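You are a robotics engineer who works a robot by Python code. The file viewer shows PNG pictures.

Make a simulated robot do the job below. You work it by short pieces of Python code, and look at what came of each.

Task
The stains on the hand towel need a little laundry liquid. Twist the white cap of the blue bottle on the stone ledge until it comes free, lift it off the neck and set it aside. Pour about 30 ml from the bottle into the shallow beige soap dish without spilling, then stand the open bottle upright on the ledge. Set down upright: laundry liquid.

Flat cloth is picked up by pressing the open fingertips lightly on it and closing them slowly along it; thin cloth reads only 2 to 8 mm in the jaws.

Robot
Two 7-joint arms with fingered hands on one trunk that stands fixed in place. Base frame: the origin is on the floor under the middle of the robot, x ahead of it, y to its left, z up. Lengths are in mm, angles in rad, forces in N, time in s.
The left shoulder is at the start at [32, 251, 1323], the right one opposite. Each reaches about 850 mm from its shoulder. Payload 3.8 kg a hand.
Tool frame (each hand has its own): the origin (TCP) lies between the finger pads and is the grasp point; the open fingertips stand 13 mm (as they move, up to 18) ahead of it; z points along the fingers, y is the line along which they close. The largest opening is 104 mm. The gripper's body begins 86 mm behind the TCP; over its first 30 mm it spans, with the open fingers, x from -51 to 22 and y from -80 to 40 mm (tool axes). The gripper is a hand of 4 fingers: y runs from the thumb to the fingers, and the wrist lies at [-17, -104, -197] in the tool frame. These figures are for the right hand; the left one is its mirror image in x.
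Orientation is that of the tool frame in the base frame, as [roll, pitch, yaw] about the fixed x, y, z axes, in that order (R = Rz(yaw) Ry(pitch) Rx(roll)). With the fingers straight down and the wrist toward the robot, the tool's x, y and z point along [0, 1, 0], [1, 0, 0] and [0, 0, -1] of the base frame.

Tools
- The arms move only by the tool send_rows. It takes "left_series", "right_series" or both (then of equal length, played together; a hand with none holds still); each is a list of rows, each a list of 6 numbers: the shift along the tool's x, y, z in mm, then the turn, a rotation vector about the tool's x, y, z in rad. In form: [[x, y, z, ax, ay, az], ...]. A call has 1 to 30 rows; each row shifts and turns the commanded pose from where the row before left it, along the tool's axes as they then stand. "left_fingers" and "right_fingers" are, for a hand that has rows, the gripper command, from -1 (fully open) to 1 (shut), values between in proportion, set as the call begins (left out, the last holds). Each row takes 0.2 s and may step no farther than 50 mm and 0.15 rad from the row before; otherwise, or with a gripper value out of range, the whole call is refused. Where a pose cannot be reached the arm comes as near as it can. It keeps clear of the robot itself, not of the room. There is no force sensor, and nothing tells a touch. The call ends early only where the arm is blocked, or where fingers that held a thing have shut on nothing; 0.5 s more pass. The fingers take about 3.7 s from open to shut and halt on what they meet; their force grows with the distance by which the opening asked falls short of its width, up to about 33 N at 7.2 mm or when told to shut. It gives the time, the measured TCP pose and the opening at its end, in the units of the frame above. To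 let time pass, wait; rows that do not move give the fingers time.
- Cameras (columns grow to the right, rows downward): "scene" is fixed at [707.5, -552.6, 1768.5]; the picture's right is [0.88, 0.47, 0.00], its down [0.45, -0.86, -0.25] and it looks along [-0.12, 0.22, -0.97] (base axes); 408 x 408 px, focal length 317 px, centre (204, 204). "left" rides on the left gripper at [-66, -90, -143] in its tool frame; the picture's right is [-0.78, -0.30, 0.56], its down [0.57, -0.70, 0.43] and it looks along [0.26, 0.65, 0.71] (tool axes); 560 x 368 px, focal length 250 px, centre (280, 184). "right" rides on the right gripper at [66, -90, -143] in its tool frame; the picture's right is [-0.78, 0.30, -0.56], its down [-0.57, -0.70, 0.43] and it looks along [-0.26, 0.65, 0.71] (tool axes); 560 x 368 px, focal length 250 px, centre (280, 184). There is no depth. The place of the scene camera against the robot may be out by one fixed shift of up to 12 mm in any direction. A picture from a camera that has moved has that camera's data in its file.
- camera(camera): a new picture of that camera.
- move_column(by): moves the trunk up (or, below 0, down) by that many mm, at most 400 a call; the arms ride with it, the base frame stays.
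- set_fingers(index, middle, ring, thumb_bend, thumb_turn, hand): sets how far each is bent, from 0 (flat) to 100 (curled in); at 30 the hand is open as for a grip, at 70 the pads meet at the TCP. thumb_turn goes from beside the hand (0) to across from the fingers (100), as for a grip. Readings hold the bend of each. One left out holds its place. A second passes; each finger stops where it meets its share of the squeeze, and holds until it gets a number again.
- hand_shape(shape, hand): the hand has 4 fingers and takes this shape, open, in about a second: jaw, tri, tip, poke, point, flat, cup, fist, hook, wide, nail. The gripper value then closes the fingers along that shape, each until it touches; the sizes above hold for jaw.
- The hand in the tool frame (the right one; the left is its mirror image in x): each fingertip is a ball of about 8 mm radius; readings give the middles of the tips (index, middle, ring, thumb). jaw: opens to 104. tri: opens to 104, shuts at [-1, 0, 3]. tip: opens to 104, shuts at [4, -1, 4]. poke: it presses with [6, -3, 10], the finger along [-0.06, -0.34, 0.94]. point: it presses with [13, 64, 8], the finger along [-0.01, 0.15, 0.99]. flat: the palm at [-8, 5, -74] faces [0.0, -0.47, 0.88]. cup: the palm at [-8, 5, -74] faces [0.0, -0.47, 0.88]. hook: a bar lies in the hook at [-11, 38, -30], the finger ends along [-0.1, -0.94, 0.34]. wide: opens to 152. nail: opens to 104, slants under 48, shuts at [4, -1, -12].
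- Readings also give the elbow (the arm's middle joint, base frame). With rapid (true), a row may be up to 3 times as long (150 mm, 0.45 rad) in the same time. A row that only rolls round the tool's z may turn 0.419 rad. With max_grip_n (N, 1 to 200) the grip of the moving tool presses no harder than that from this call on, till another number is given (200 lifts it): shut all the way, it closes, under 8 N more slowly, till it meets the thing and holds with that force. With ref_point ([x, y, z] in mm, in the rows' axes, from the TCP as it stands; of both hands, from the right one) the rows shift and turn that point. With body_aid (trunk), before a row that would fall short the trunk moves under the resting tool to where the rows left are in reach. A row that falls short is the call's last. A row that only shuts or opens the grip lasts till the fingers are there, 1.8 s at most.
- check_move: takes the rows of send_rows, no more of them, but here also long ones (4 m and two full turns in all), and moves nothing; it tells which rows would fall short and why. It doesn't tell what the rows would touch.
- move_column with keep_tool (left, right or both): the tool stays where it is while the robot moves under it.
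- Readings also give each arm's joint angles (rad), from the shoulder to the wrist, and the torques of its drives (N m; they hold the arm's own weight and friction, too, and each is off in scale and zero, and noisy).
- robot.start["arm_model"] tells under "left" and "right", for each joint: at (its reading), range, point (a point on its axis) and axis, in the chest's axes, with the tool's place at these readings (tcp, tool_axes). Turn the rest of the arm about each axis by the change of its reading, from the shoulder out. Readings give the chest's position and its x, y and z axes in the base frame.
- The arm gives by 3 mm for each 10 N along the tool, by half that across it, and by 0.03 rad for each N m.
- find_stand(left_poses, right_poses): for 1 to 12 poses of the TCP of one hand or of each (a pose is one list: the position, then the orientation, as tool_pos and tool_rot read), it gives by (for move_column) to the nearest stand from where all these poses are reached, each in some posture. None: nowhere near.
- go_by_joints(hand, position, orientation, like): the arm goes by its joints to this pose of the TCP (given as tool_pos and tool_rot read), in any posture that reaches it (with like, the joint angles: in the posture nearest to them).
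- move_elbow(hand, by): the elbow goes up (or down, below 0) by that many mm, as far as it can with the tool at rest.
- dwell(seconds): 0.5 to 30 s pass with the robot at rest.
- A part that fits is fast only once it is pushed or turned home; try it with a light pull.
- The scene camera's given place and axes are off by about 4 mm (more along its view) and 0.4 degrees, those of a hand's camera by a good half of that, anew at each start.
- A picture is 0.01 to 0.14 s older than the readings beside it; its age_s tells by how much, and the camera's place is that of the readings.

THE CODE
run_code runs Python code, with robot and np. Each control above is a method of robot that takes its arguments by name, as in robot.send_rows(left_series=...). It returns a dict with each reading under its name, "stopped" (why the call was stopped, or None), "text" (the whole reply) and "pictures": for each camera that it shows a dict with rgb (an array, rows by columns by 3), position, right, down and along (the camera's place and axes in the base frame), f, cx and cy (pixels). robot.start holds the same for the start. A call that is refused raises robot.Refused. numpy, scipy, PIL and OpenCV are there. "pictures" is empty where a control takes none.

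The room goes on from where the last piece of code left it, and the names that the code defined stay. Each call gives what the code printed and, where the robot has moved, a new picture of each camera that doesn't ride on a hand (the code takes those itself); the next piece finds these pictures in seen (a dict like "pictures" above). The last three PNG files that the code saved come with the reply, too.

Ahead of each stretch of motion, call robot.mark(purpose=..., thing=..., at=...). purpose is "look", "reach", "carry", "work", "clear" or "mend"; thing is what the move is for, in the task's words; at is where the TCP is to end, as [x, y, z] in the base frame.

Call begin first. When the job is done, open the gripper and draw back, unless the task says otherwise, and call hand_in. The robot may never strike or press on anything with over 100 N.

Request:
begin()

```text
The code runs in /workdir/runs/start0.
t: 0.0
left_tool_pos: [365.6, -13.1, 1035.6]
left_tool_rot: [-3.139, -0.001, 1.571]
left_grip_width: 103.8
left_shape: jaw
left_bend: [30.0, 30.0, 30.0, 30.0, 98.0]
left_fingertips: [[-12.4, 59.2, 3.0], [11.1, 59.9, 4.2], [34.7, 59.7, 0.4], [0.5, -60.1, 1.2]]
left_joint angles: [0.368, -0.098, -0.892, 2.155, -0.332, -2.009, 0.712]
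left_joint torques: [8.97, -3.99, 0.99, 5.07, -0.42, 0.8, 0.14]
left_elbow: [152.7, 195.6, 1028.1]
right_tool_pos: [336.4, -351.9, 1031.0]
right_tool_rot: [-3.14, 0.0, 1.573]
right_grip_width: 103.6
right_shape: jaw
right_bend: [30.0, 30.0, 30.0, 30.0, 98.0]
right_fingertips: [[12.2, 58.8, 2.9], [-11.0, 60.2, 4.6], [-35.0, 59.1, -0.1], [-0.1, -59.8, 0.9]]
right_joint angles: [-0.4, 0.984, 0.279, 2.513, 0.693, -1.347, 0.641]
right_joint torques: [3.53, 7.32, 5.35, 3.24, -0.51, 0.75, 0.15]
right_elbow: [-15.2, -526.4, 1156.1]
trunk travel left (down, up): [-473.0, 283.0]
chest position: [14.6, -0.7, 1322.8]
chest axes: [[0.9995, -0.0002, -0.0329], [0.0002, 1.0, 0.0014], [0.0329, -0.0014, 0.9995]]
at 0 s; pictures: scene
```

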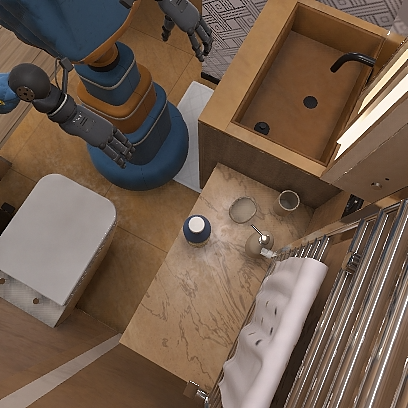

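```python
from PIL import Image
import cv2
print(robot.start.keys())
print(robot.start['arm_model'])
P={}
for c in ['scene','left','right']:
    r=robot.camera(camera=c); p=r['pictures'][c]; P[c]=p
    print(c,{k:v for k,v in p.items() if k!='rgb'})
    im=Image.fromarray(p['rgb']); s=3 if c=='scene' else 2
    im.resize((im.width*s,im.height*s),Image.BICUBIC).save(c+'.png')
print(r['text'])
```

```text
dict_keys(['stopped', 'text', 't', 'left_tool_pos', 'left_tool_rot', 'left_grip_width', 'left_shape', 'left_bend', 'left_fingertips', 'left_joint angles', 'left_joint torques', 'left_elbow', 'right_tool_pos', 'right_tool_rot', 'right_grip_width', 'right_shape', 'right_bend', 'right_fingertips', 'right_joint angles', 'right_joint torques', 'right_elbow', 'trunk travel left (down, up)', 'chest position', 'chest axes', 'pictures', 'arm_model'])
{'left': {'at': [0.36809, -0.09826, -0.89117, 2.15531, -0.33231, -2.00835, 0.71175], 'range': [[-1.15192, 2.96706], [-0.40143, 2.56563], [-2.56563, 2.56563], [0.03491, 2.51327], [-2.86234, 2.86234], [-2.00713, 2.00713], [-3.00197, 3.00197]], 'point': [[17.8, 183.5, 0.5], [17.8, 252.5, 0.4], [52.6, 242.9, -89.3], [150.3, 197.6, -289.9], [193.7, 126.3, -235.3], [247.8, 6.8, -81.2], [282.4, 6.8, -124.0]], 'axis': [[0.0, -1.0, 0.0014], [0.9324, 0.0005, 0.3613], [-0.3596, 0.0994, 0.9278], [-0.7476, -0.6257, -0.2227], [-0.2674, 0.5904, -0.7615], [-0.5084, -0.7578, -0.4091], [-0.6282, 0.0014, 0.7781]], 'slides': [False, False, False, False, False, False, False], 'tcp': [358.8, -10.3, -274.2], 'tool_axes': [[0.0002, 1.0, -0.0016], [0.9994, -0.0001, 0.0334], [0.0334, -0.0016, -0.9994]]}, 'right': {'at': [-0.40038, 0.98437, 0.27995, 2.51327, 0.69255, -1.34722, 0.64054], 'range': [[-1.15192, 2.96706], [-0.40143, 2.56563], [-2.56563, 2.56563], [0.03491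, 2.51327], [-2.86234, 2.86234], [-2.00713, 2.00713], [-3.00197, 3.00197]], 'point': [[17.8, -179.7, 1.0], [17.8, -248.8, 1.1], [-3.0, -329.4, -48.1], [-22.6, -522.1, -167.7], [68.1, -484.6, -150.2], [219.3, -366.3, -86.0], [253.8, -366.4, -128.8]], 'axis': [[0.0, -1.0, 0.0014], [-0.9216, 0.0006, 0.3882], [-0.2149, -0.8336, -0.5088], [0.0561, -0.5306, 0.8457], [0.747, 0.5844, 0.3171], [0.4661, -0.8004, 0.377], [0.6279, -0.0009, -0.7783]], 'slides': [False, False, False, False, False, False, False], 'tcp': [330.1, -349.8, -279.0], 'tool_axes': [[-0.0013, 1.0, -0.0021], [0.9995, 0.0013, 0.0331], [0.0331, -0.0021, -0.9995]]}}
scene {'position': array([ 707.5, -552.6, 1768.5]), 'right': array([0.8849, 0.4658, 0.    ]), 'down': array([ 0.4513, -0.8573, -0.2478]), 'along': array([-0.1154,  0.2193, -0.9688]), 'f': 316.7, 'cx': 204.0, 'cy': 204.0, 'age_s': 0.072}
left {'position': array([ 274.5,  -79.6, 1180. ]), 'right': array([-0.298 , -0.7753, -0.5569]), 'down': array([-0.702 ,  0.5733, -0.4226]), 'along': array([ 0.6469,  0.2651, -0.7151]), 'f': 249.5, 'cx': 280.0, 'cy': 184.0, 'age_s': 0.035}
right {'position': array([ 246.7, -287.5, 1173.8]), 'right': array([ 0.2979, -0.7759,  0.5561]), 'down': array([-0.7018, -0.5729, -0.4234]), 'along': array([ 0.6472, -0.2641, -0.7152]), 'f': 249.5, 'cx': 280.0, 'cy': 184.0, 'age_s': 0.041}
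taken
at 0 s; pictures: scene.png, left.png, right.png
```

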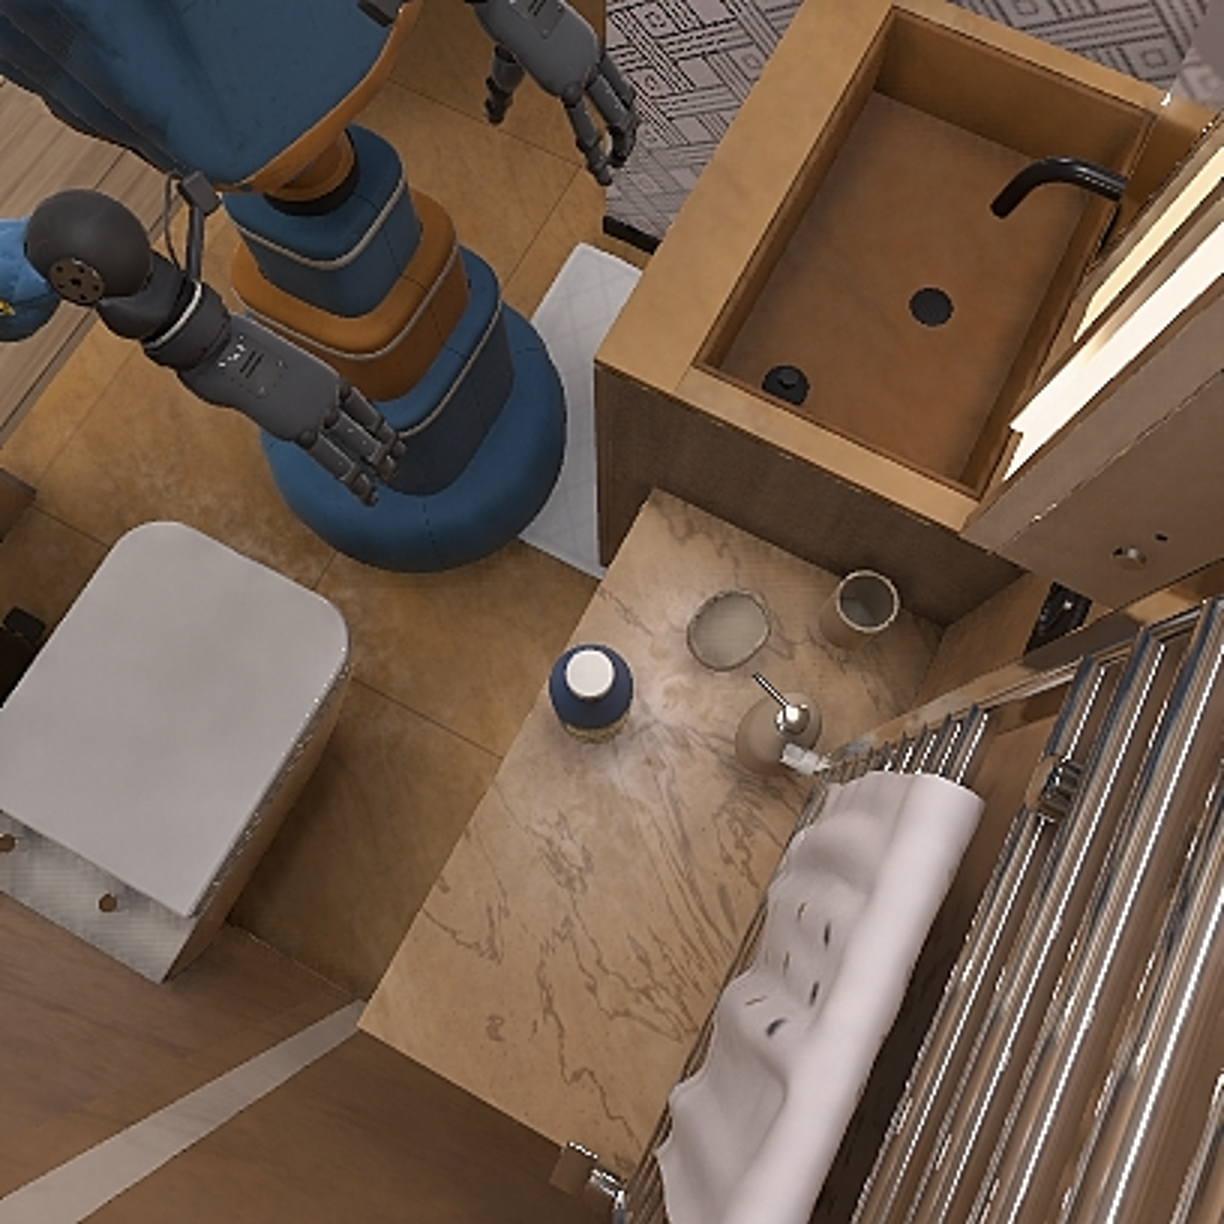

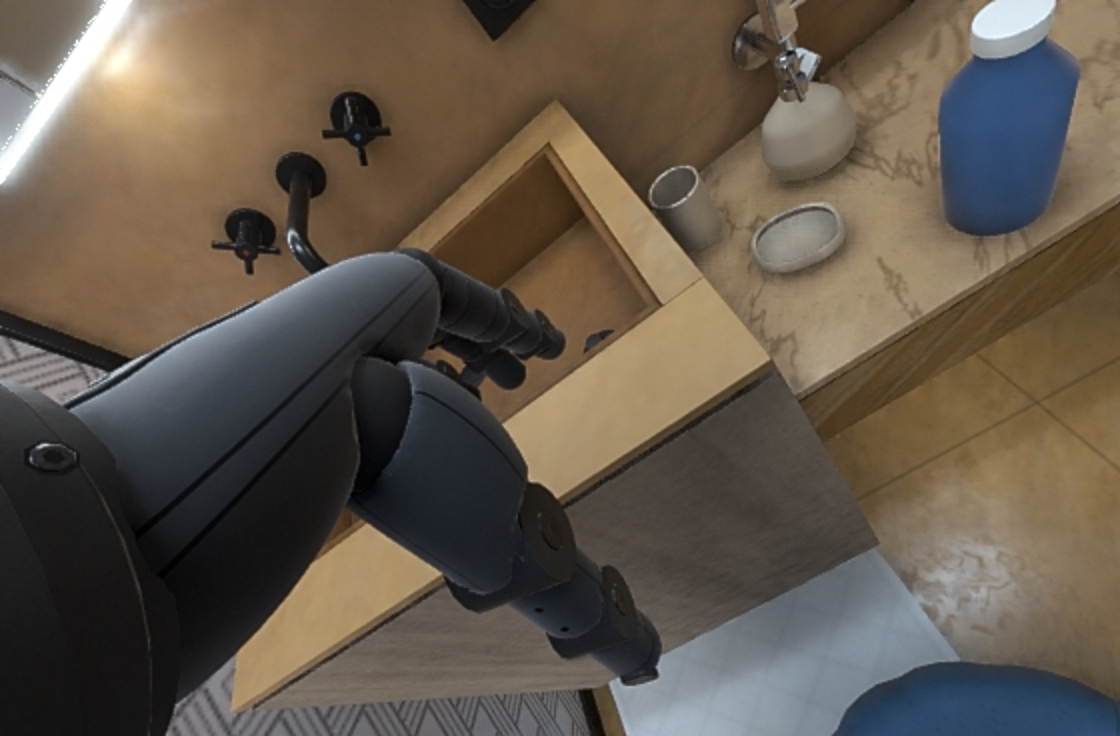

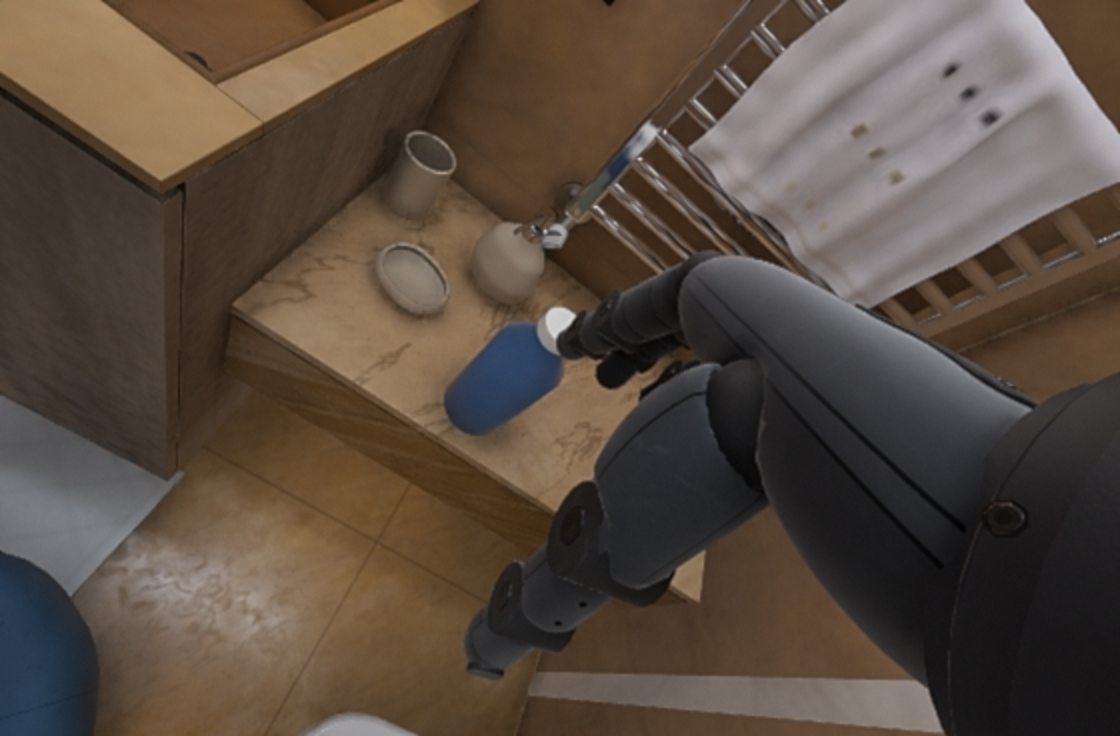

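```python
def ray(p,u,v):
    d=np.array(p['along'])+np.array(p['right'])*(u-p['cx'])/p['f']+np.array(p['down'])*(v-p['cy'])/p['f']
    return np.array(p['position'],float),d/np.linalg.norm(d)
def proj(p,X):
    d=np.array(X,float)-p['position']
    z=d@p['along']
    return np.stack([p['cx']+p['f']*(d@p['right'])/z,p['cy']+p['f']*(d@p['down'])/z],-1)
def tri(obs):
    A=np.zeros((3,3));b=np.zeros(3);R=[]
    for p,u,v in obs:
        o,d=ray(p,u,v);M=np.eye(3)-np.outer(d,d);A+=M;b+=M@o;R.append((o,M))
    X=np.linalg.solve(A,b)
    return X.round(1),[round(float(np.linalg.norm(M@(X-o))),1) for o,M in R]
def onz(p,u,v,z):
    o,d=ray(p,u,v);return (o+d*(z-o[2])/d[2]).round(1)
def crop(p,x0,y0,x1,y1,s,name,pts=None,grid=10):
    a=p['rgb'][y0:y1,x0:x1]
    a=cv2.resize(a,None,fx=s,fy=s,interpolation=cv2.INTER_CUBIC).copy()
    if grid:
        for x in range((x0//grid+1)*grid,x1,grid):
            X=int((x-x0)*s); cv2.line(a,(X,0),(X,6),(255,255,0),1); 
            if x%(2*grid)==0: cv2.putText(a,str(x),(X-12,18),0,0.4,(255,255,0),1)
        for y in range((y0//grid+1)*grid,y1,grid):
            Y=int((y-y0)*s); cv2.line(a,(0,Y),(6,Y),(255,255,0),1); 
            if y%(2*grid)==0: cv2.putText(a,str(y),(8,Y+4),0,0.4,(255,255,0),1)
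    if pts is not None:
        for q in proj(p,pts):
            cv2.circle(a,(int((q[0]-x0)*s),int((q[1]-y0)*s)),1,(0,255,0),-1)
    Image.fromarray(a).save(name); return a
crop(P['scene'],160,150,320,280,7,'a.png')
crop(P['left'],310,0,560,210,5,'b.png')
crop(P['right'],100,50,320,240,5,'c.png')
S,L,R_=P['scene'],P['left'],P['right']
print('cap top',tri([(S,590/3,673/3),(L,1012/2,14/2),(R_,563/2,328/2)]))
print('dish',tri([(S,728/3,629/3),(L,798/2,234/2),(R_,413/2,277/2)]))
print('ledge corner',tri([(S,653/3,489/3),(R_,233/2,305/2)]))
print('ledge corner2',tri([(S,358/3,1027/3),(R_,700/2,601/2)]))
print('sink corner',tri([(S,596/3,358/3),(R_,162/2,181/2),(L,771/2,360/2)]))
print('cup top',tri([(S,867/3,601/3),(R_,430/2,153/2),(L,674/2,187/2)]))
```

```text
cap top (array([ 607.2, -403.2,  827.7]), [3.3, 2.2, 1.8])
dish (array([ 709.9, -243.8,  632.9]), [4.5, 2.0, 2.9])
ledge corner (array([ 540.5, -117.9,  614.6]), [2.9, 2.9])
ledge corner2 (array([ 544.4, -850.1,  609.9]), [4.7, 4.7])
sink corner (array([ 456.2, -106.9,  858.6]), [2.2, 2.6, 2.9])
cup top (array([ 836.3, -162.9,  714.5]), [3.2, 1.0, 2.4])
at 0 s; pictures: a.png, b.png, c.png
```

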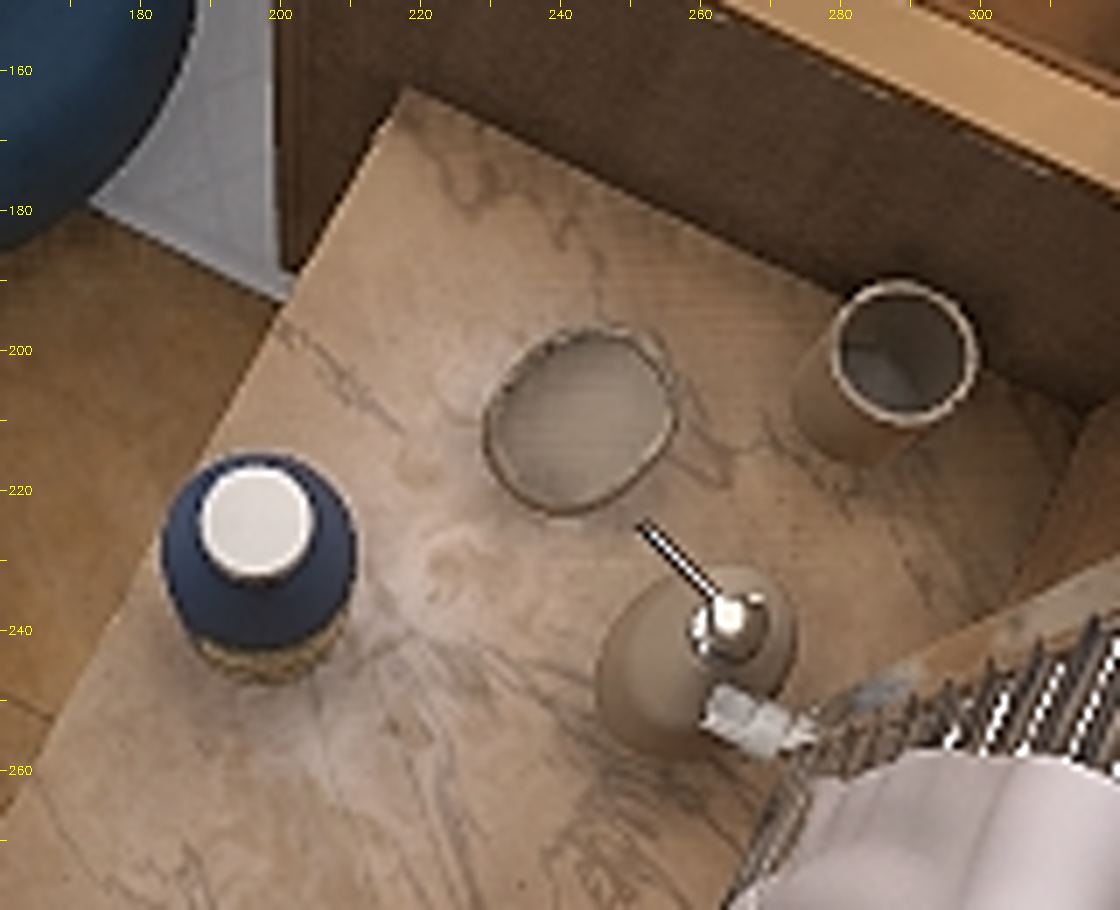

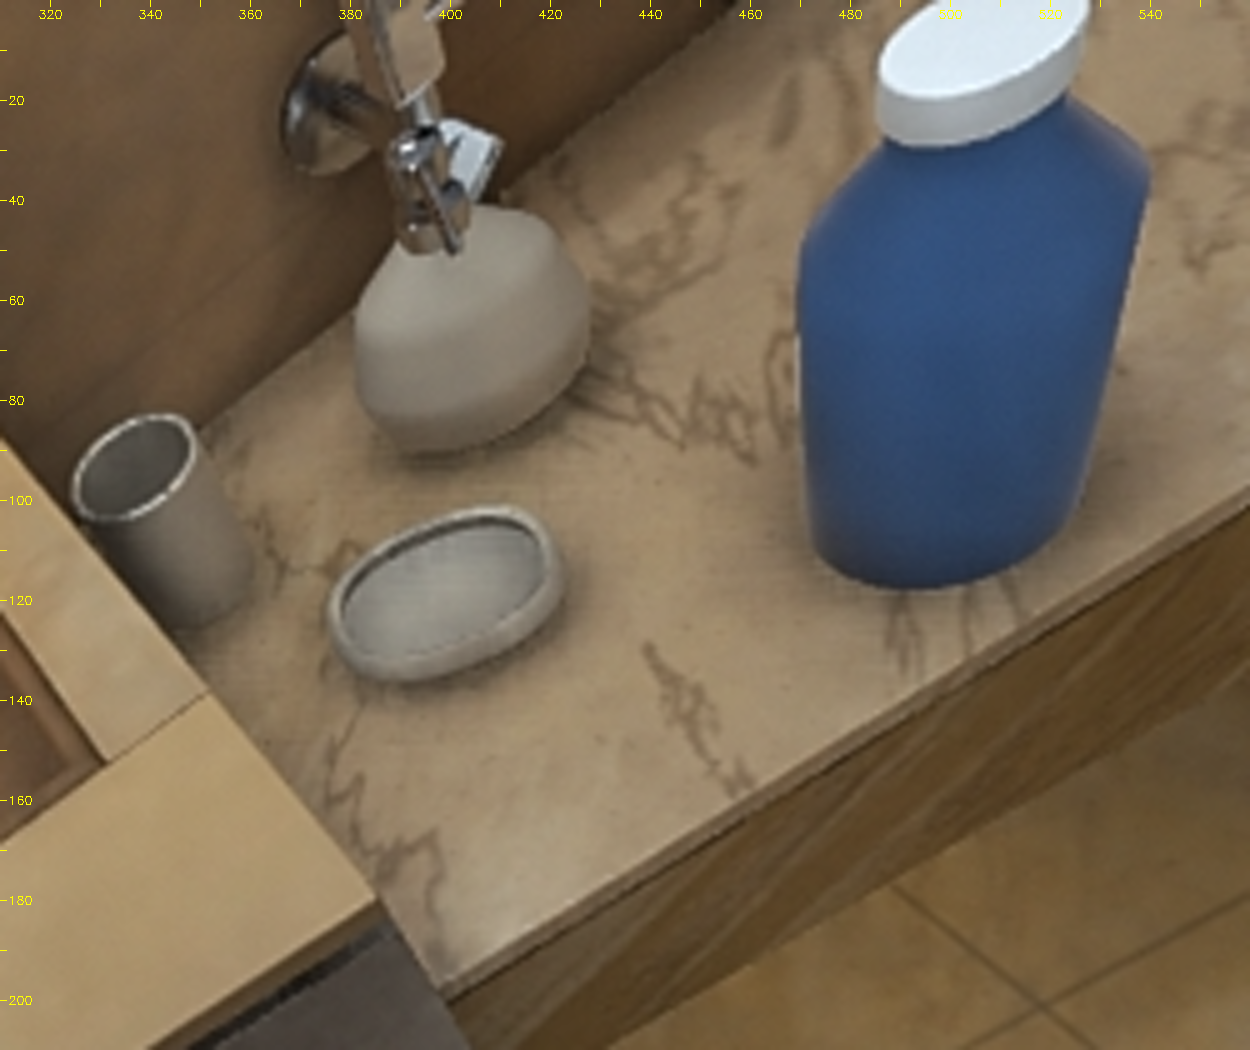

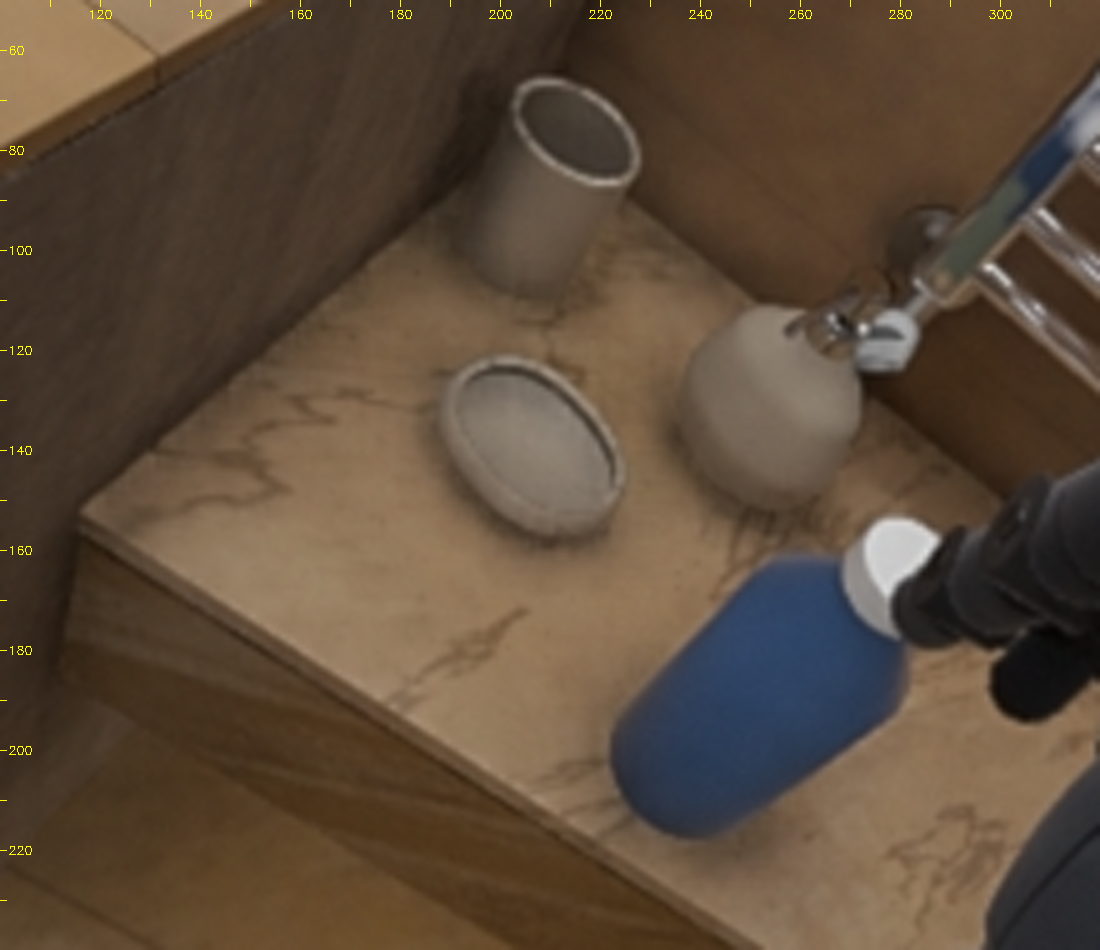

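```python
def circ(c,r,z,n=60):
    t=np.linspace(0,2*np.pi,n,endpoint=False)
    return np.stack([c[0]+r*np.cos(t),c[1]+r*np.sin(t),np.full(n,z)],1)
B=np.array([607,-403.])
pts=np.vstack([circ(B,24,828),circ(B,24,808),circ(B,44,765),circ(B,44,622)])
crop(P['scene'],160,150,320,280,7,'a.png',pts)
crop(P['left'],310,0,560,210,5,'b.png',pts)
crop(P['right'],100,50,320,240,5,'c.png',pts)
print('ledge corner',tri([(S,160+408/7,150+87/7),(R_,100+82/5,50+513/5)]))
print('vein end',tri([(S,160+402/7,150+430/7),(R_,100+526/5,50+610/5),(L,310+648/5,645/5)]))
print('pump tip',tri([(S,160+640/7,150+522/7),(R_,100+788/5,50+334/5),(L,310+455/5,252/5)]))
print('pump top',tri([(S,160+728/7,150+612/7),(R_,100+845/5,50+318/5),(L,310+416/5,152/5)]))
print('valve',tri([(S,160+722/7,150+708/7),(R_,100+885/5,50+348/5),(L,310+470/5,160/5)]))
for u,v in [(484,435),(560,515),(677,405),(610,326),(640,480),(520,362)]:
    print(onz(S,160+u/7,150+v/7,635))
for u,v in [(335,610),(400,658),(552,560),(500,512),(410,535),(490,630)]:
    print(onz(L,310+u/5,v/5,635))
for u,v in [(447,405),(500,360),(620,470),(570,515),(585,400),(485,480)]:
    print(onz(R_,100+u/5,50+v/5,635))
```

```text
ledge corner (array([ 541.3, -115.9,  613.2]), [1.3, 1.3])
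vein end (array([ 629.7, -290. ,  611.9]), [3.4, 2.3, 2.8])
pump tip (array([ 756.6, -312.1,  762.6]), [2.6, 1.1, 2.9])
pump top (array([ 809. , -332.9,  766.5]), [1.4, 9.5, 10.3])
valve (array([ 830. , -364.8,  738.5]), [5.4, 2.3, 3.3])
[ 668.5 -280.3  635. ]
[ 722.6 -300.   635. ]
[ 751.1 -218.6  635. ]
[ 701.1 -196.1  635. ]
[ 751.3 -263.9  635. ]
[ 667.6 -236.1  635. ]
[ 739.7 -197.5  635. ]
[ 688.9 -202.8  635. ]
[ 684.4 -282.   635. ]
[ 727.8 -284.7  635. ]
[ 751.  -249.3  635. ]
[ 671.3 -240.2  635. ]
[ 694.9 -196.7  635. ]
[ 743.  -200.7  635. ]
[ 730.2 -286.2  635. ]
[ 683.  -279.3  635. ]
[ 757.2 -248.1  635. ]
[ 669.  -235.1  635. ]
at 0 s; pictures: a.png, b.png, c.png
```

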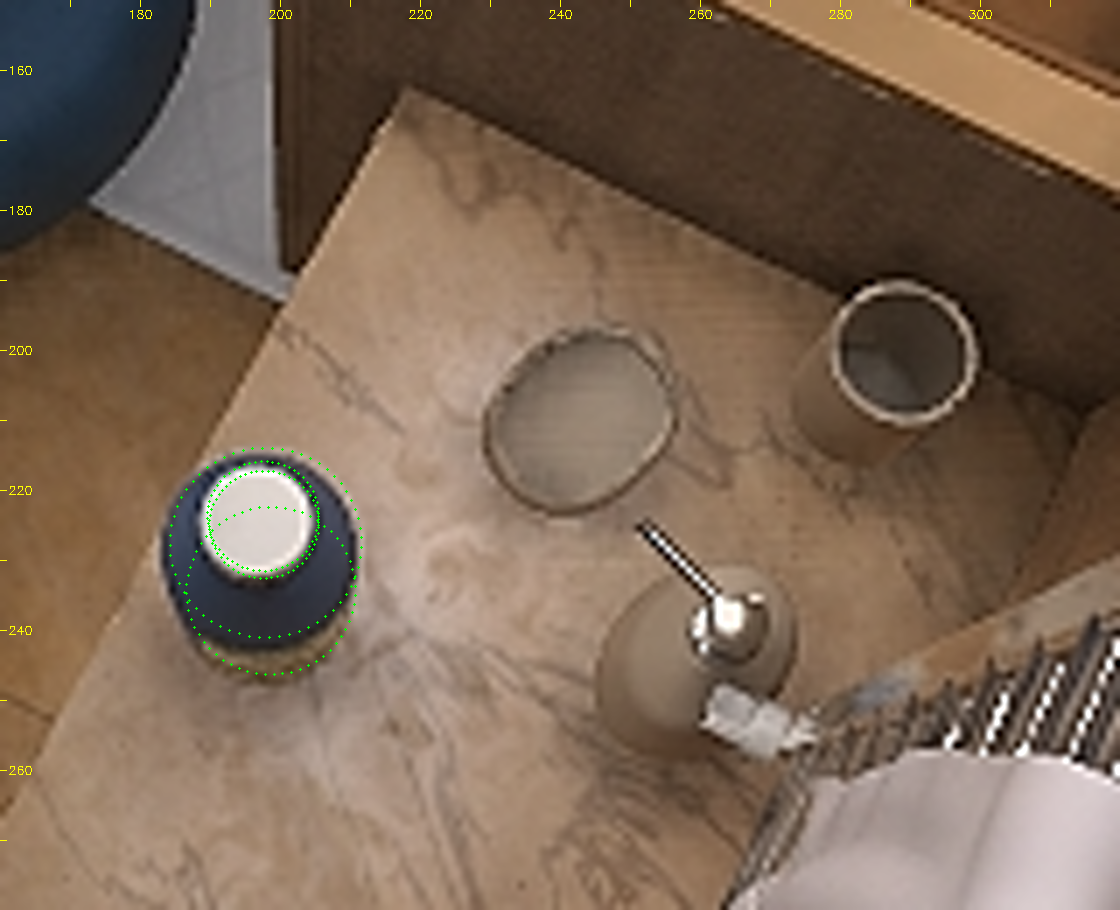

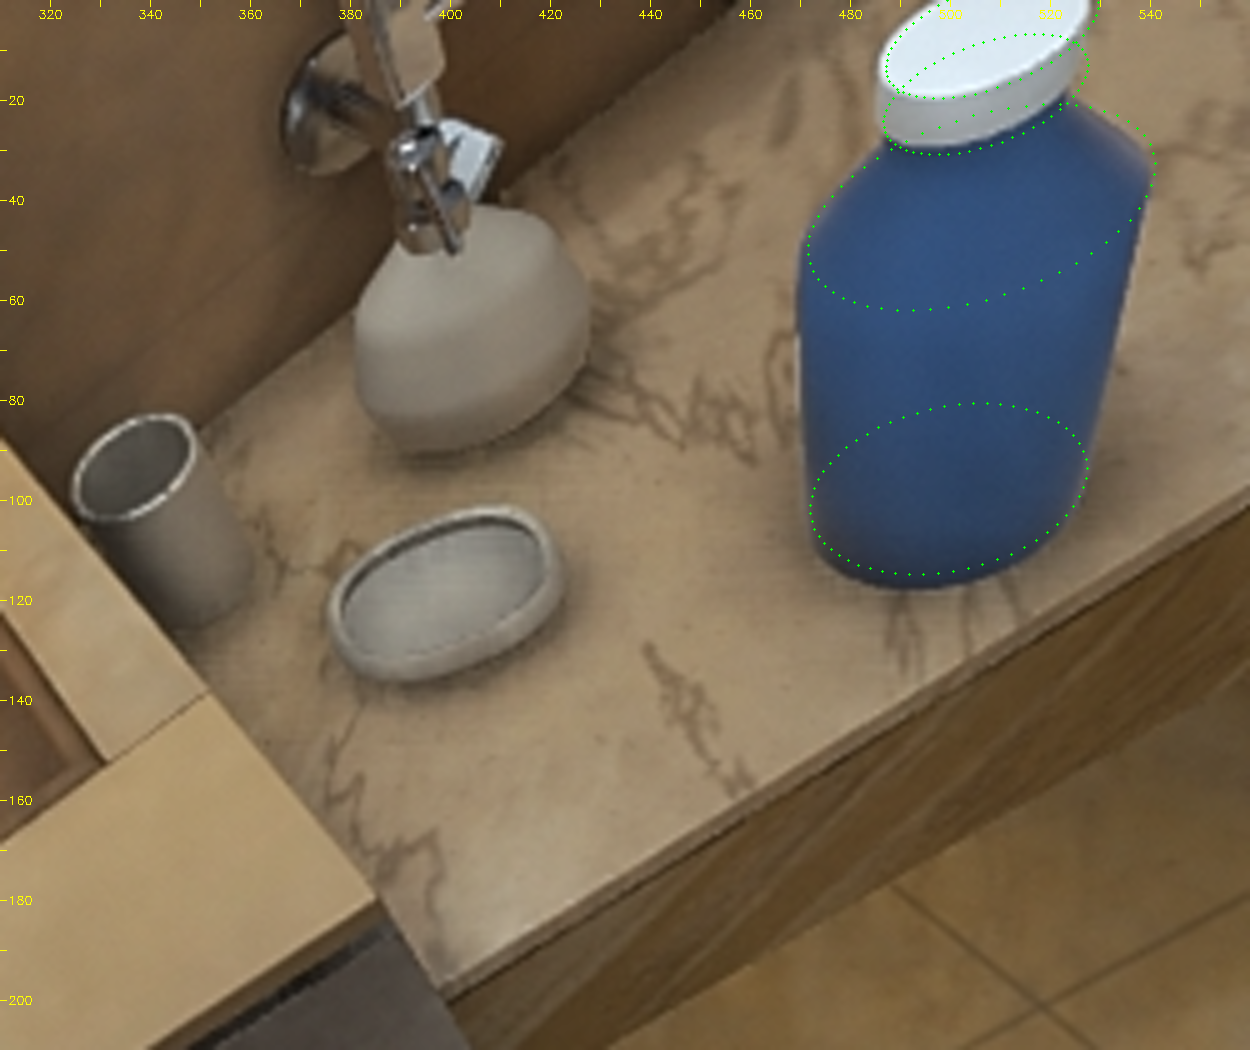

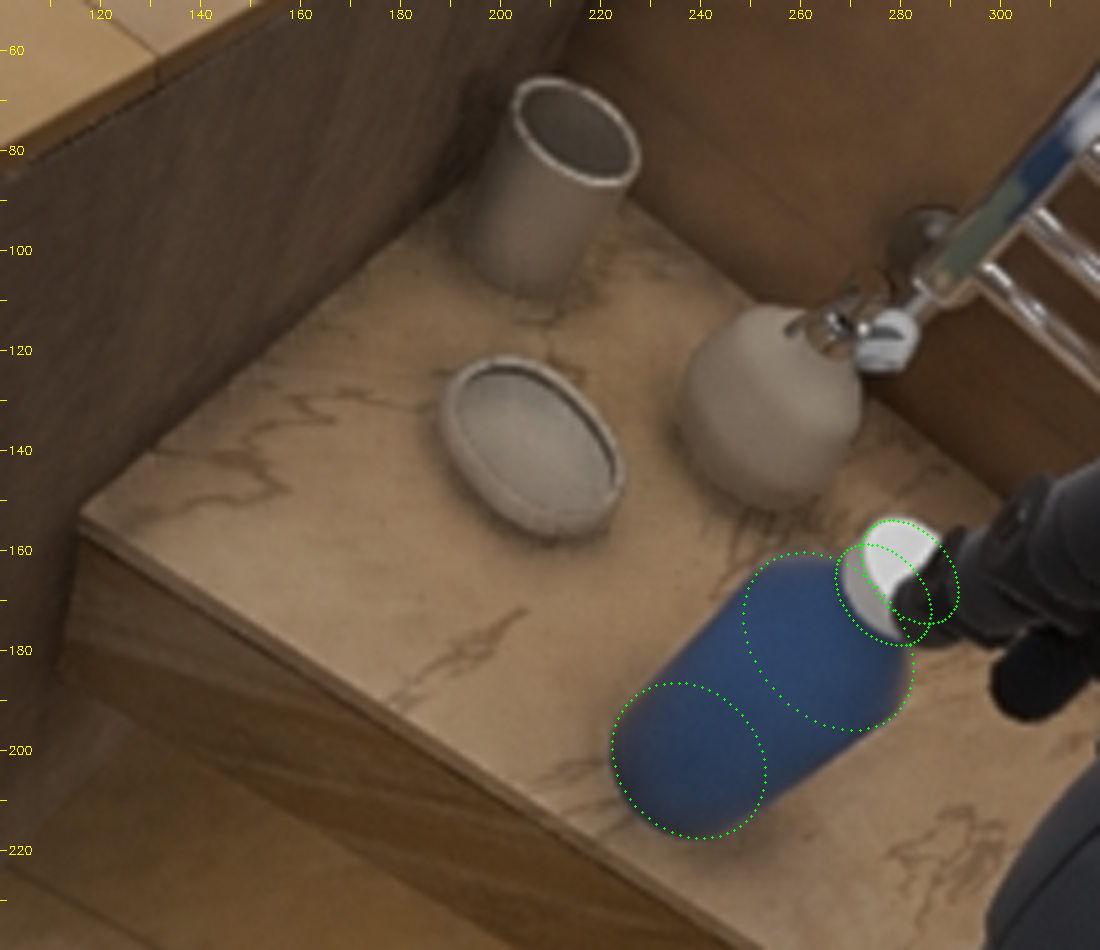

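```python
from scipy.spatial.transform import Rotation as Rot
def rpy(R): return Rot.from_matrix(R).as_euler('xyz').tolist()
def Rm(r): return Rot.from_euler('xyz',r).as_matrix()
def Rz(d): return Rot.from_euler('z',d,degrees=True).as_matrix()
def Rdown(az):  # tool y at azimuth az, z down
    a=np.radians(az); y=np.array([np.cos(a),np.sin(a),0]); z=np.array([0,0,-1.]); return np.stack([np.cross(y,z),y,z],1)
def Rside(az,hand='right'):
    a=np.radians(az); z=np.array([np.cos(a),np.sin(a),0]); x=np.array([0,0,1. if hand=='right' else -1.]); return np.stack([x,np.cross(z,x),z],1)
def fs(**k):
    try:
        r=robot.find_stand(**k); return r['text']
    except robot.Refused as e: return 'REF '+str(e)
for az in [-140,-110,-80,-50,-20,10,40]:
    print('L top',az,fs(left_poses=[[606,-402,820]+rpy(Rdown(az))]))
for az in [-20,0,20,40]:
    print('R side',az,fs(right_poses=[[626,-402,700]+rpy(Rside(az))]))
for az in [-100,-80,-60,-40]:
    print('L side',az,fs(left_poses=[[612,-420,700]+rpy(Rside(az,'left'))]))
for az in [-150,-110,-60,0,60,110,150]:
    print('R top',az,fs(right_poses=[[606,-402,820]+rpy(Rdown(az))]))
```

```text
L top -140 by: None
L top -110 by: None
L top -80 by: None
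L top -50 by: None
L top -20 by: None
L top 10 by: None
L top 40 by: None
solution.py:74: UserWarning: Gimbal lock detected. Setting third angle to zero since it is not possible to uniquely determine all angles.
R side -20 by: -300.0
R side 0 by: -300.0
R side 20 by: -300.0
R side 40 by: -300.0
L side -100 by: None
L side -80 by: None
L side -60 by: None
L side -40 by: None
R top -150 by: -400.0
R top -110 by: -400.0
R top -60 by: -200.0
R top 0 by: -200.0
R top 60 by: -400.0
R top 110 by: -400.0
R top 150 by: -400.0
at 0 s; pictures: scene
```

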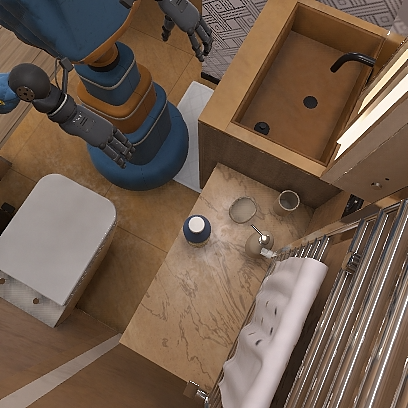

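```python
import warnings,time; warnings.filterwarnings('ignore')
AM=robot.start['arm_model']
def rotm(a,t):
    a=np.asarray(a,float);a=a/np.linalg.norm(a);K=np.array([[0,-a[2],a[1]],[a[2],0,-a[0]],[-a[1],a[0],0]])
    return np.eye(3)+np.sin(t)*K+(1-np.cos(t))*K@K
def chest_of(r): return np.array(r['chest position'],float),np.array(r['chest axes'],float).T
def fk(h,q,ch):
    m=AM[h];R=ch[1].copy();t=ch[0].copy();pts=[];axs=[]
    for i in range(7):
        p=np.array(m['point'][i]);a=np.array(m['axis'][i])
        pts.append(R@p+t);axs.append(R@a)
        Ri=rotm(a,q[i]-m['at'][i]); t=t+R@(p-Ri@p);R=R@Ri
    return R@np.array(m['tcp'])+t,R@np.array(m['tool_axes']).T,np.array(pts),np.array(axs)
st=robot.start;ch0=chest_of(st)
for h in ['left','right']:
    p,R,pts,axs=fk(h,st[h+'_joint angles'],ch0);print(p.round(1),np.round(rpy(R),3));print(pts.round(0)); print('wrist in tool',R.T@(pts[5]-p),R.T@(pts[6]-p),R.T@axs[6])
    print(np.linalg.norm(pts[3]-pts[1]),np.linalg.norm(pts[5]-pts[3]))
    q=np.array(st[h+'_joint angles']);
    for e in [0.035,0.2,0.4,0.6,0.8]:
        q[3]=e;pp=fk(h,q,ch0)[2];print(e,np.linalg.norm(pp[5]-pp[1]))
t0=time.time()
Rs=Rside(37)
for z in [1320,1220,1120,1020,920,850]:
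    lo,hi=700,1200;last=None
    for k in range(6):
        m=(lo+hi)/2
        tx=fs(right_poses=[[m,-215,z]+rpy(Rs)])
        if 'None' in tx: hi=m
        else: lo=m;last=tx
    print(z,lo,last,time.time()-t0)
```

```text
[ 363.9  -10.7 1036.6] [-3.141e+00 -1.000e-03  1.570e+00]
[[  32.  183. 1323.]
 [  32.  252. 1323.]
 [  64.  242. 1232.]
 [ 155.  197. 1028.]
 [ 200.  126. 1081.]
 [ 259.    6. 1233.]
 [ 293.    6. 1189.]]
wrist in tool [  16.7752761  -104.49828392 -196.6356755 ] [  16.84882437  -71.34582155 -152.70202074] [ 6.28681056e-05 -6.01884252e-01 -7.98684649e-01]
323.8113254677406 299.1193379385704
0.035 621.0579601656622
0.2 622.9272408627064
0.4 619.5218679943152
0.6 609.9362535593845
0.8 594.2666366390305
[ 335.2 -349.9 1032.4] [-3.141e+00 -1.000e-03  1.572e+00]
[[  32. -180. 1323.]
 [  32. -250. 1323.]
 [  10. -330. 1274.]
 [ -14. -522. 1155.]
 [  78. -485. 1170.]
 [ 231. -367. 1229.]
 [ 264. -367. 1185.]]
wrist in tool [ -16.75504196 -104.38555695 -196.55279027] [ -16.81186623  -71.31687832 -152.62833796] [-1.15390351e-04  6.01872615e-01  7.98763622e-01]
323.76027778738245 299.1091346700466
0.035 620.9874618294003
0.2 622.8621862710614
0.4 619.4644276792382
0.6 609.8873707050071
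0.8 594.2270302994449
1320 856.25 by: -200.0 0.875645637512207
1220 895.3125 by: -300.0 1.729248046875
1120 934.375 by: -400.0 2.5590484142303467
1020 957.8125 by: -400.0 3.4424073696136475
920 965.625 by: -400.0 4.325145483016968
850 957.8125 by: -400.0 5.1458353996276855
at 0 s; pictures: scene
```

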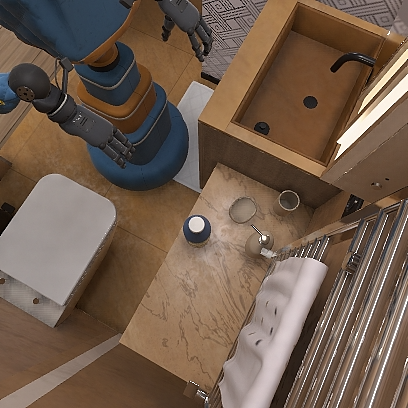

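```python
def pose(r,h): return np.array(r[h+'_tool_pos'],float),Rm(r[h+'_tool_rot'])
pr,Rr=pose(st,'right')
def on_toolx(p,u,v,x,pr,Rr):
    o,d=ray(p,u,v);o=Rr.T@(o-pr);d=Rr.T@d;return (o+d*(x-o[0])/d[0]).round(1)
for n,u,v,x in [('th mcp',573,520,12),('th ip',507,590,9),('th tip',487,645,0),('th base',735,420,10),('ix pip',705,290,14),('ix dip',612,315,19),('ix tip',578,340,12)]:
    print(n,on_toolx(R_,u/2,v/2,x,pr,Rr))
tips=np.array(st['right_fingertips'])@Rr.T+pr
g=np.array([[0,y,z] for y in range(-80,81,20) for z in range(-100,21,20)])@Rr.T+pr
crop(R_,210,100,460,360,4,'a.png',np.vstack([tips]))
pl,Rl=pose(st,'left')
tl=np.array(st['left_fingertips'])@Rl.T+pl
cc=np.array([[0,44*np.cos(t),-20+44*np.sin(t)] for t in np.linspace(0,6.28,50)])@Rl.T+pl
crop(S,140,0,230,75,12,'b.png',np.vstack([tl,cc]))
# counter geometry
for n,u,v in [('corner',596,358),('basin corner',693,362),('basin far',978,497),('basin left',893,8),('front left',803,0),('counter back',960,532)]:
    print(n,onz(S,u/3,v/3,859))
print('basin corner',tri([(S,693/3,362/3),(L,661/2,305/2),(R_,215/2,84/2)]))
print('seam',tri([(S,672/3,394/3),(L,703/2,277/2),(R_,263/2,122/2)]))
print('ledge back',onz(S,943/3,626/3,612))
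print('toilet',[onz(S,u/3,v/3,430) for u,v in [(160,522),(345,615),(190,915)]])
print('towel corner',tri([(S,828/3,783/3),(R_,690/2,148/2)]))
```

```text
th mcp [ 12.  -39.3 -47.8]
th ip [  9.  -51.1 -20.3]
th tip [  0.  -60.2  -0.6]
th base [ 10.  -27.8 -91.2]
ix pip [ 14.   16.4 -81.5]
ix dip [ 19.   30.4 -45.2]
ix tip [12.  50.6 -7.8]
corner [ 454.6 -108.6  859. ]
basin corner [547.8 -64.8 859. ]
basin far [873.  -65.8 859. ]
basin left [549.9 458.7 859. ]
front left [451.  419.8 859. ]
counter back [ 871.3 -109.2  859. ]
basin corner (array([550.1, -67.6, 863.3]), [1.6, 2.7, 3.3])
seam (array([ 547.6, -107.9,  863.1]), [3.1, 3.9, 2.3])
ledge back [ 944.8 -113.8  612. ]
toilet [array([-112.5, -440.9,  430. ]), array([ 206.9, -434.3,  430. ]), array([ 241.9, -886. ,  430. ])]
towel corner (array([ 842.7, -412.8,  952. ]), [2.2, 2.2])
at 0 s; pictures: a.png, b.png
```

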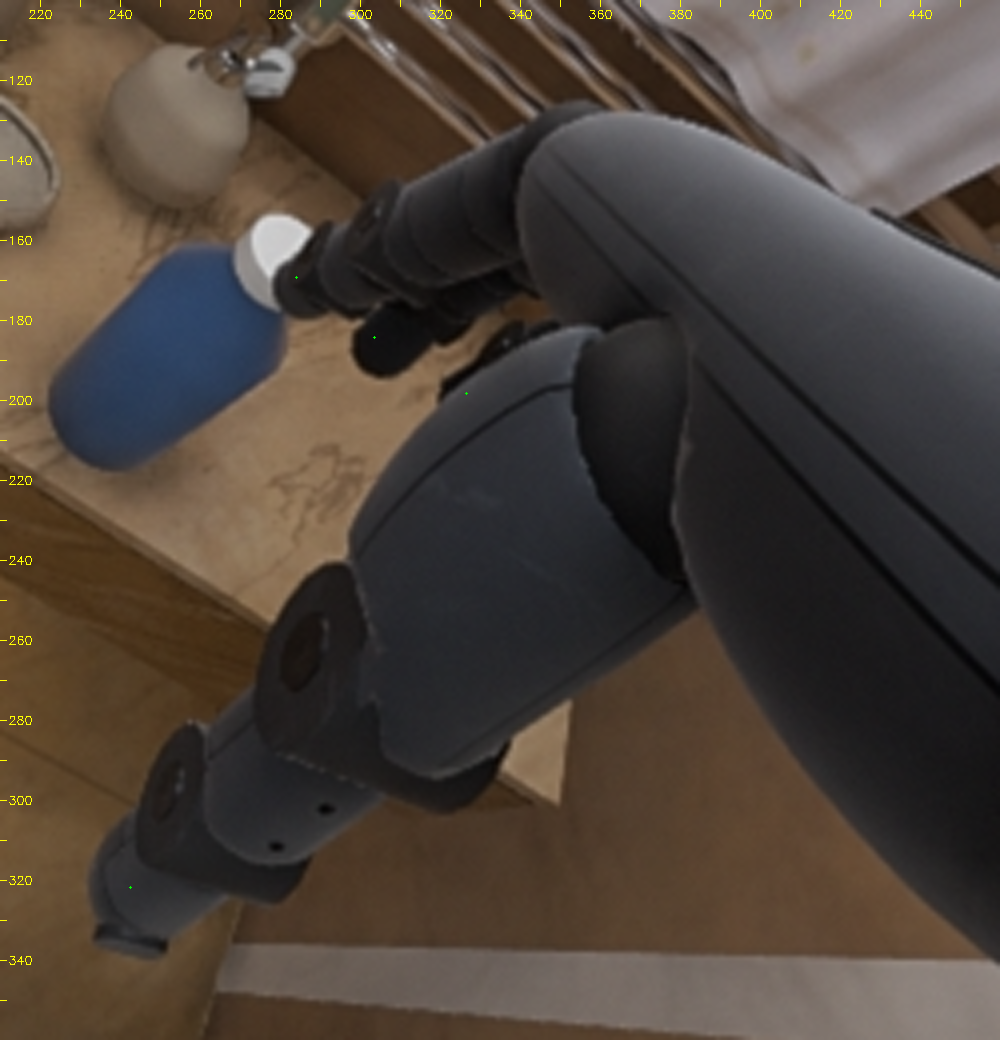

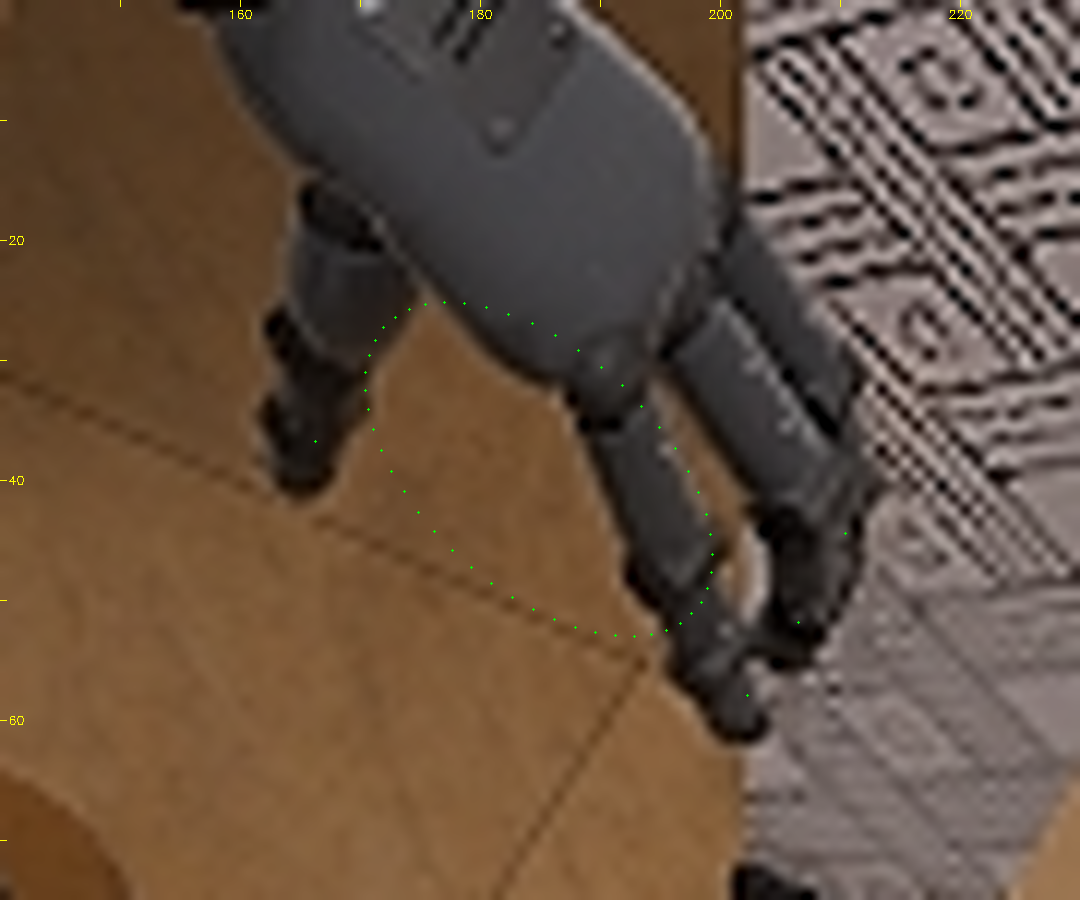

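```python
for n,u,v,x in [('mcp',610,385,-12),('pip',672,575,-12),('dip',705,660,-12),('tip',733,712,-12),('palm',480,350,-20),('palm2',550,388,-20),('thtip',300,462,0)]:
    print(n,on_toolx(S,140+(u+14)/12,(v-17)/12,x,pl,Rl))
# dish outline
def fit_ell(pts):
    (cx,cy),(a,b),an=cv2.fitEllipse(np.array(pts,np.float32)[:,:2].copy()); return np.round([cx,cy,a/2,b/2,an],1)
sp=[(484,435),(492,390),(520,358),(560,337),(610,326),(650,342),(672,372),(679,410),(665,450),(635,485),(600,508),(560,517),(520,503),(494,474)]
lp=[(335,610),(350,575),(410,535),(460,516),(505,512),(535,522),(552,555),(540,592),(490,628),(440,650),(395,658),(352,645)]
rp=[(447,405),(462,372),(500,359),(545,372),(585,402),(612,440),(620,472),(605,505),(570,517),(525,508),(485,480),(458,443)]
for z in [625,630,635,640]:
    print(z,fit_ell([onz(S,160+u/7,150+v/7,z) for u,v in sp]),fit_ell([onz(L,310+u/5,v/5,z) for u,v in lp]),fit_ell([onz(R_,100+u/5,50+v/5,z) for u,v in rp]))
crop(L,365,90,435,145,14,'a.png');crop(R_,175,110,240,170,14,'b.png');crop(S,220,188,265,232,20,'c.png')
```

```text
mcp [-12.   30.4 -78. ]
pip [-12.   43.9 -31.3]
dip [-12.   51.8  -9.5]
tip [-12.   58.9   3.3]
palm [-20.    4.4 -81.8]
palm2 [-20.   20.7 -79.9]
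thtip [  0.  -60.4   1.9]
625 [ 709.7 -246.4   45.8   57.   160.6] [ 720.8 -243.5   41.1   52.9  159.6] [ 721.6 -240.1   44.8   52.2  160.3]
630 [ 709.7 -247.8   45.6   56.7  160.6] [ 716.8 -242.    40.7   52.4  159.6] [ 717.3 -240.6   44.4   51.7  160.1]
635 [ 709.7 -249.1   45.4   56.4  160.5] [ 712.7 -240.5   40.3   52.   159.6] [ 713.  -241.    44.    51.3  160.3]
640 [ 709.7 -250.4   45.2   56.2  160.6] [ 708.7 -239.1   39.9   51.5  159.6] [ 708.7 -241.4   43.6   50.8  160.4]
at 0 s; pictures: a.png, b.png, c.png
```

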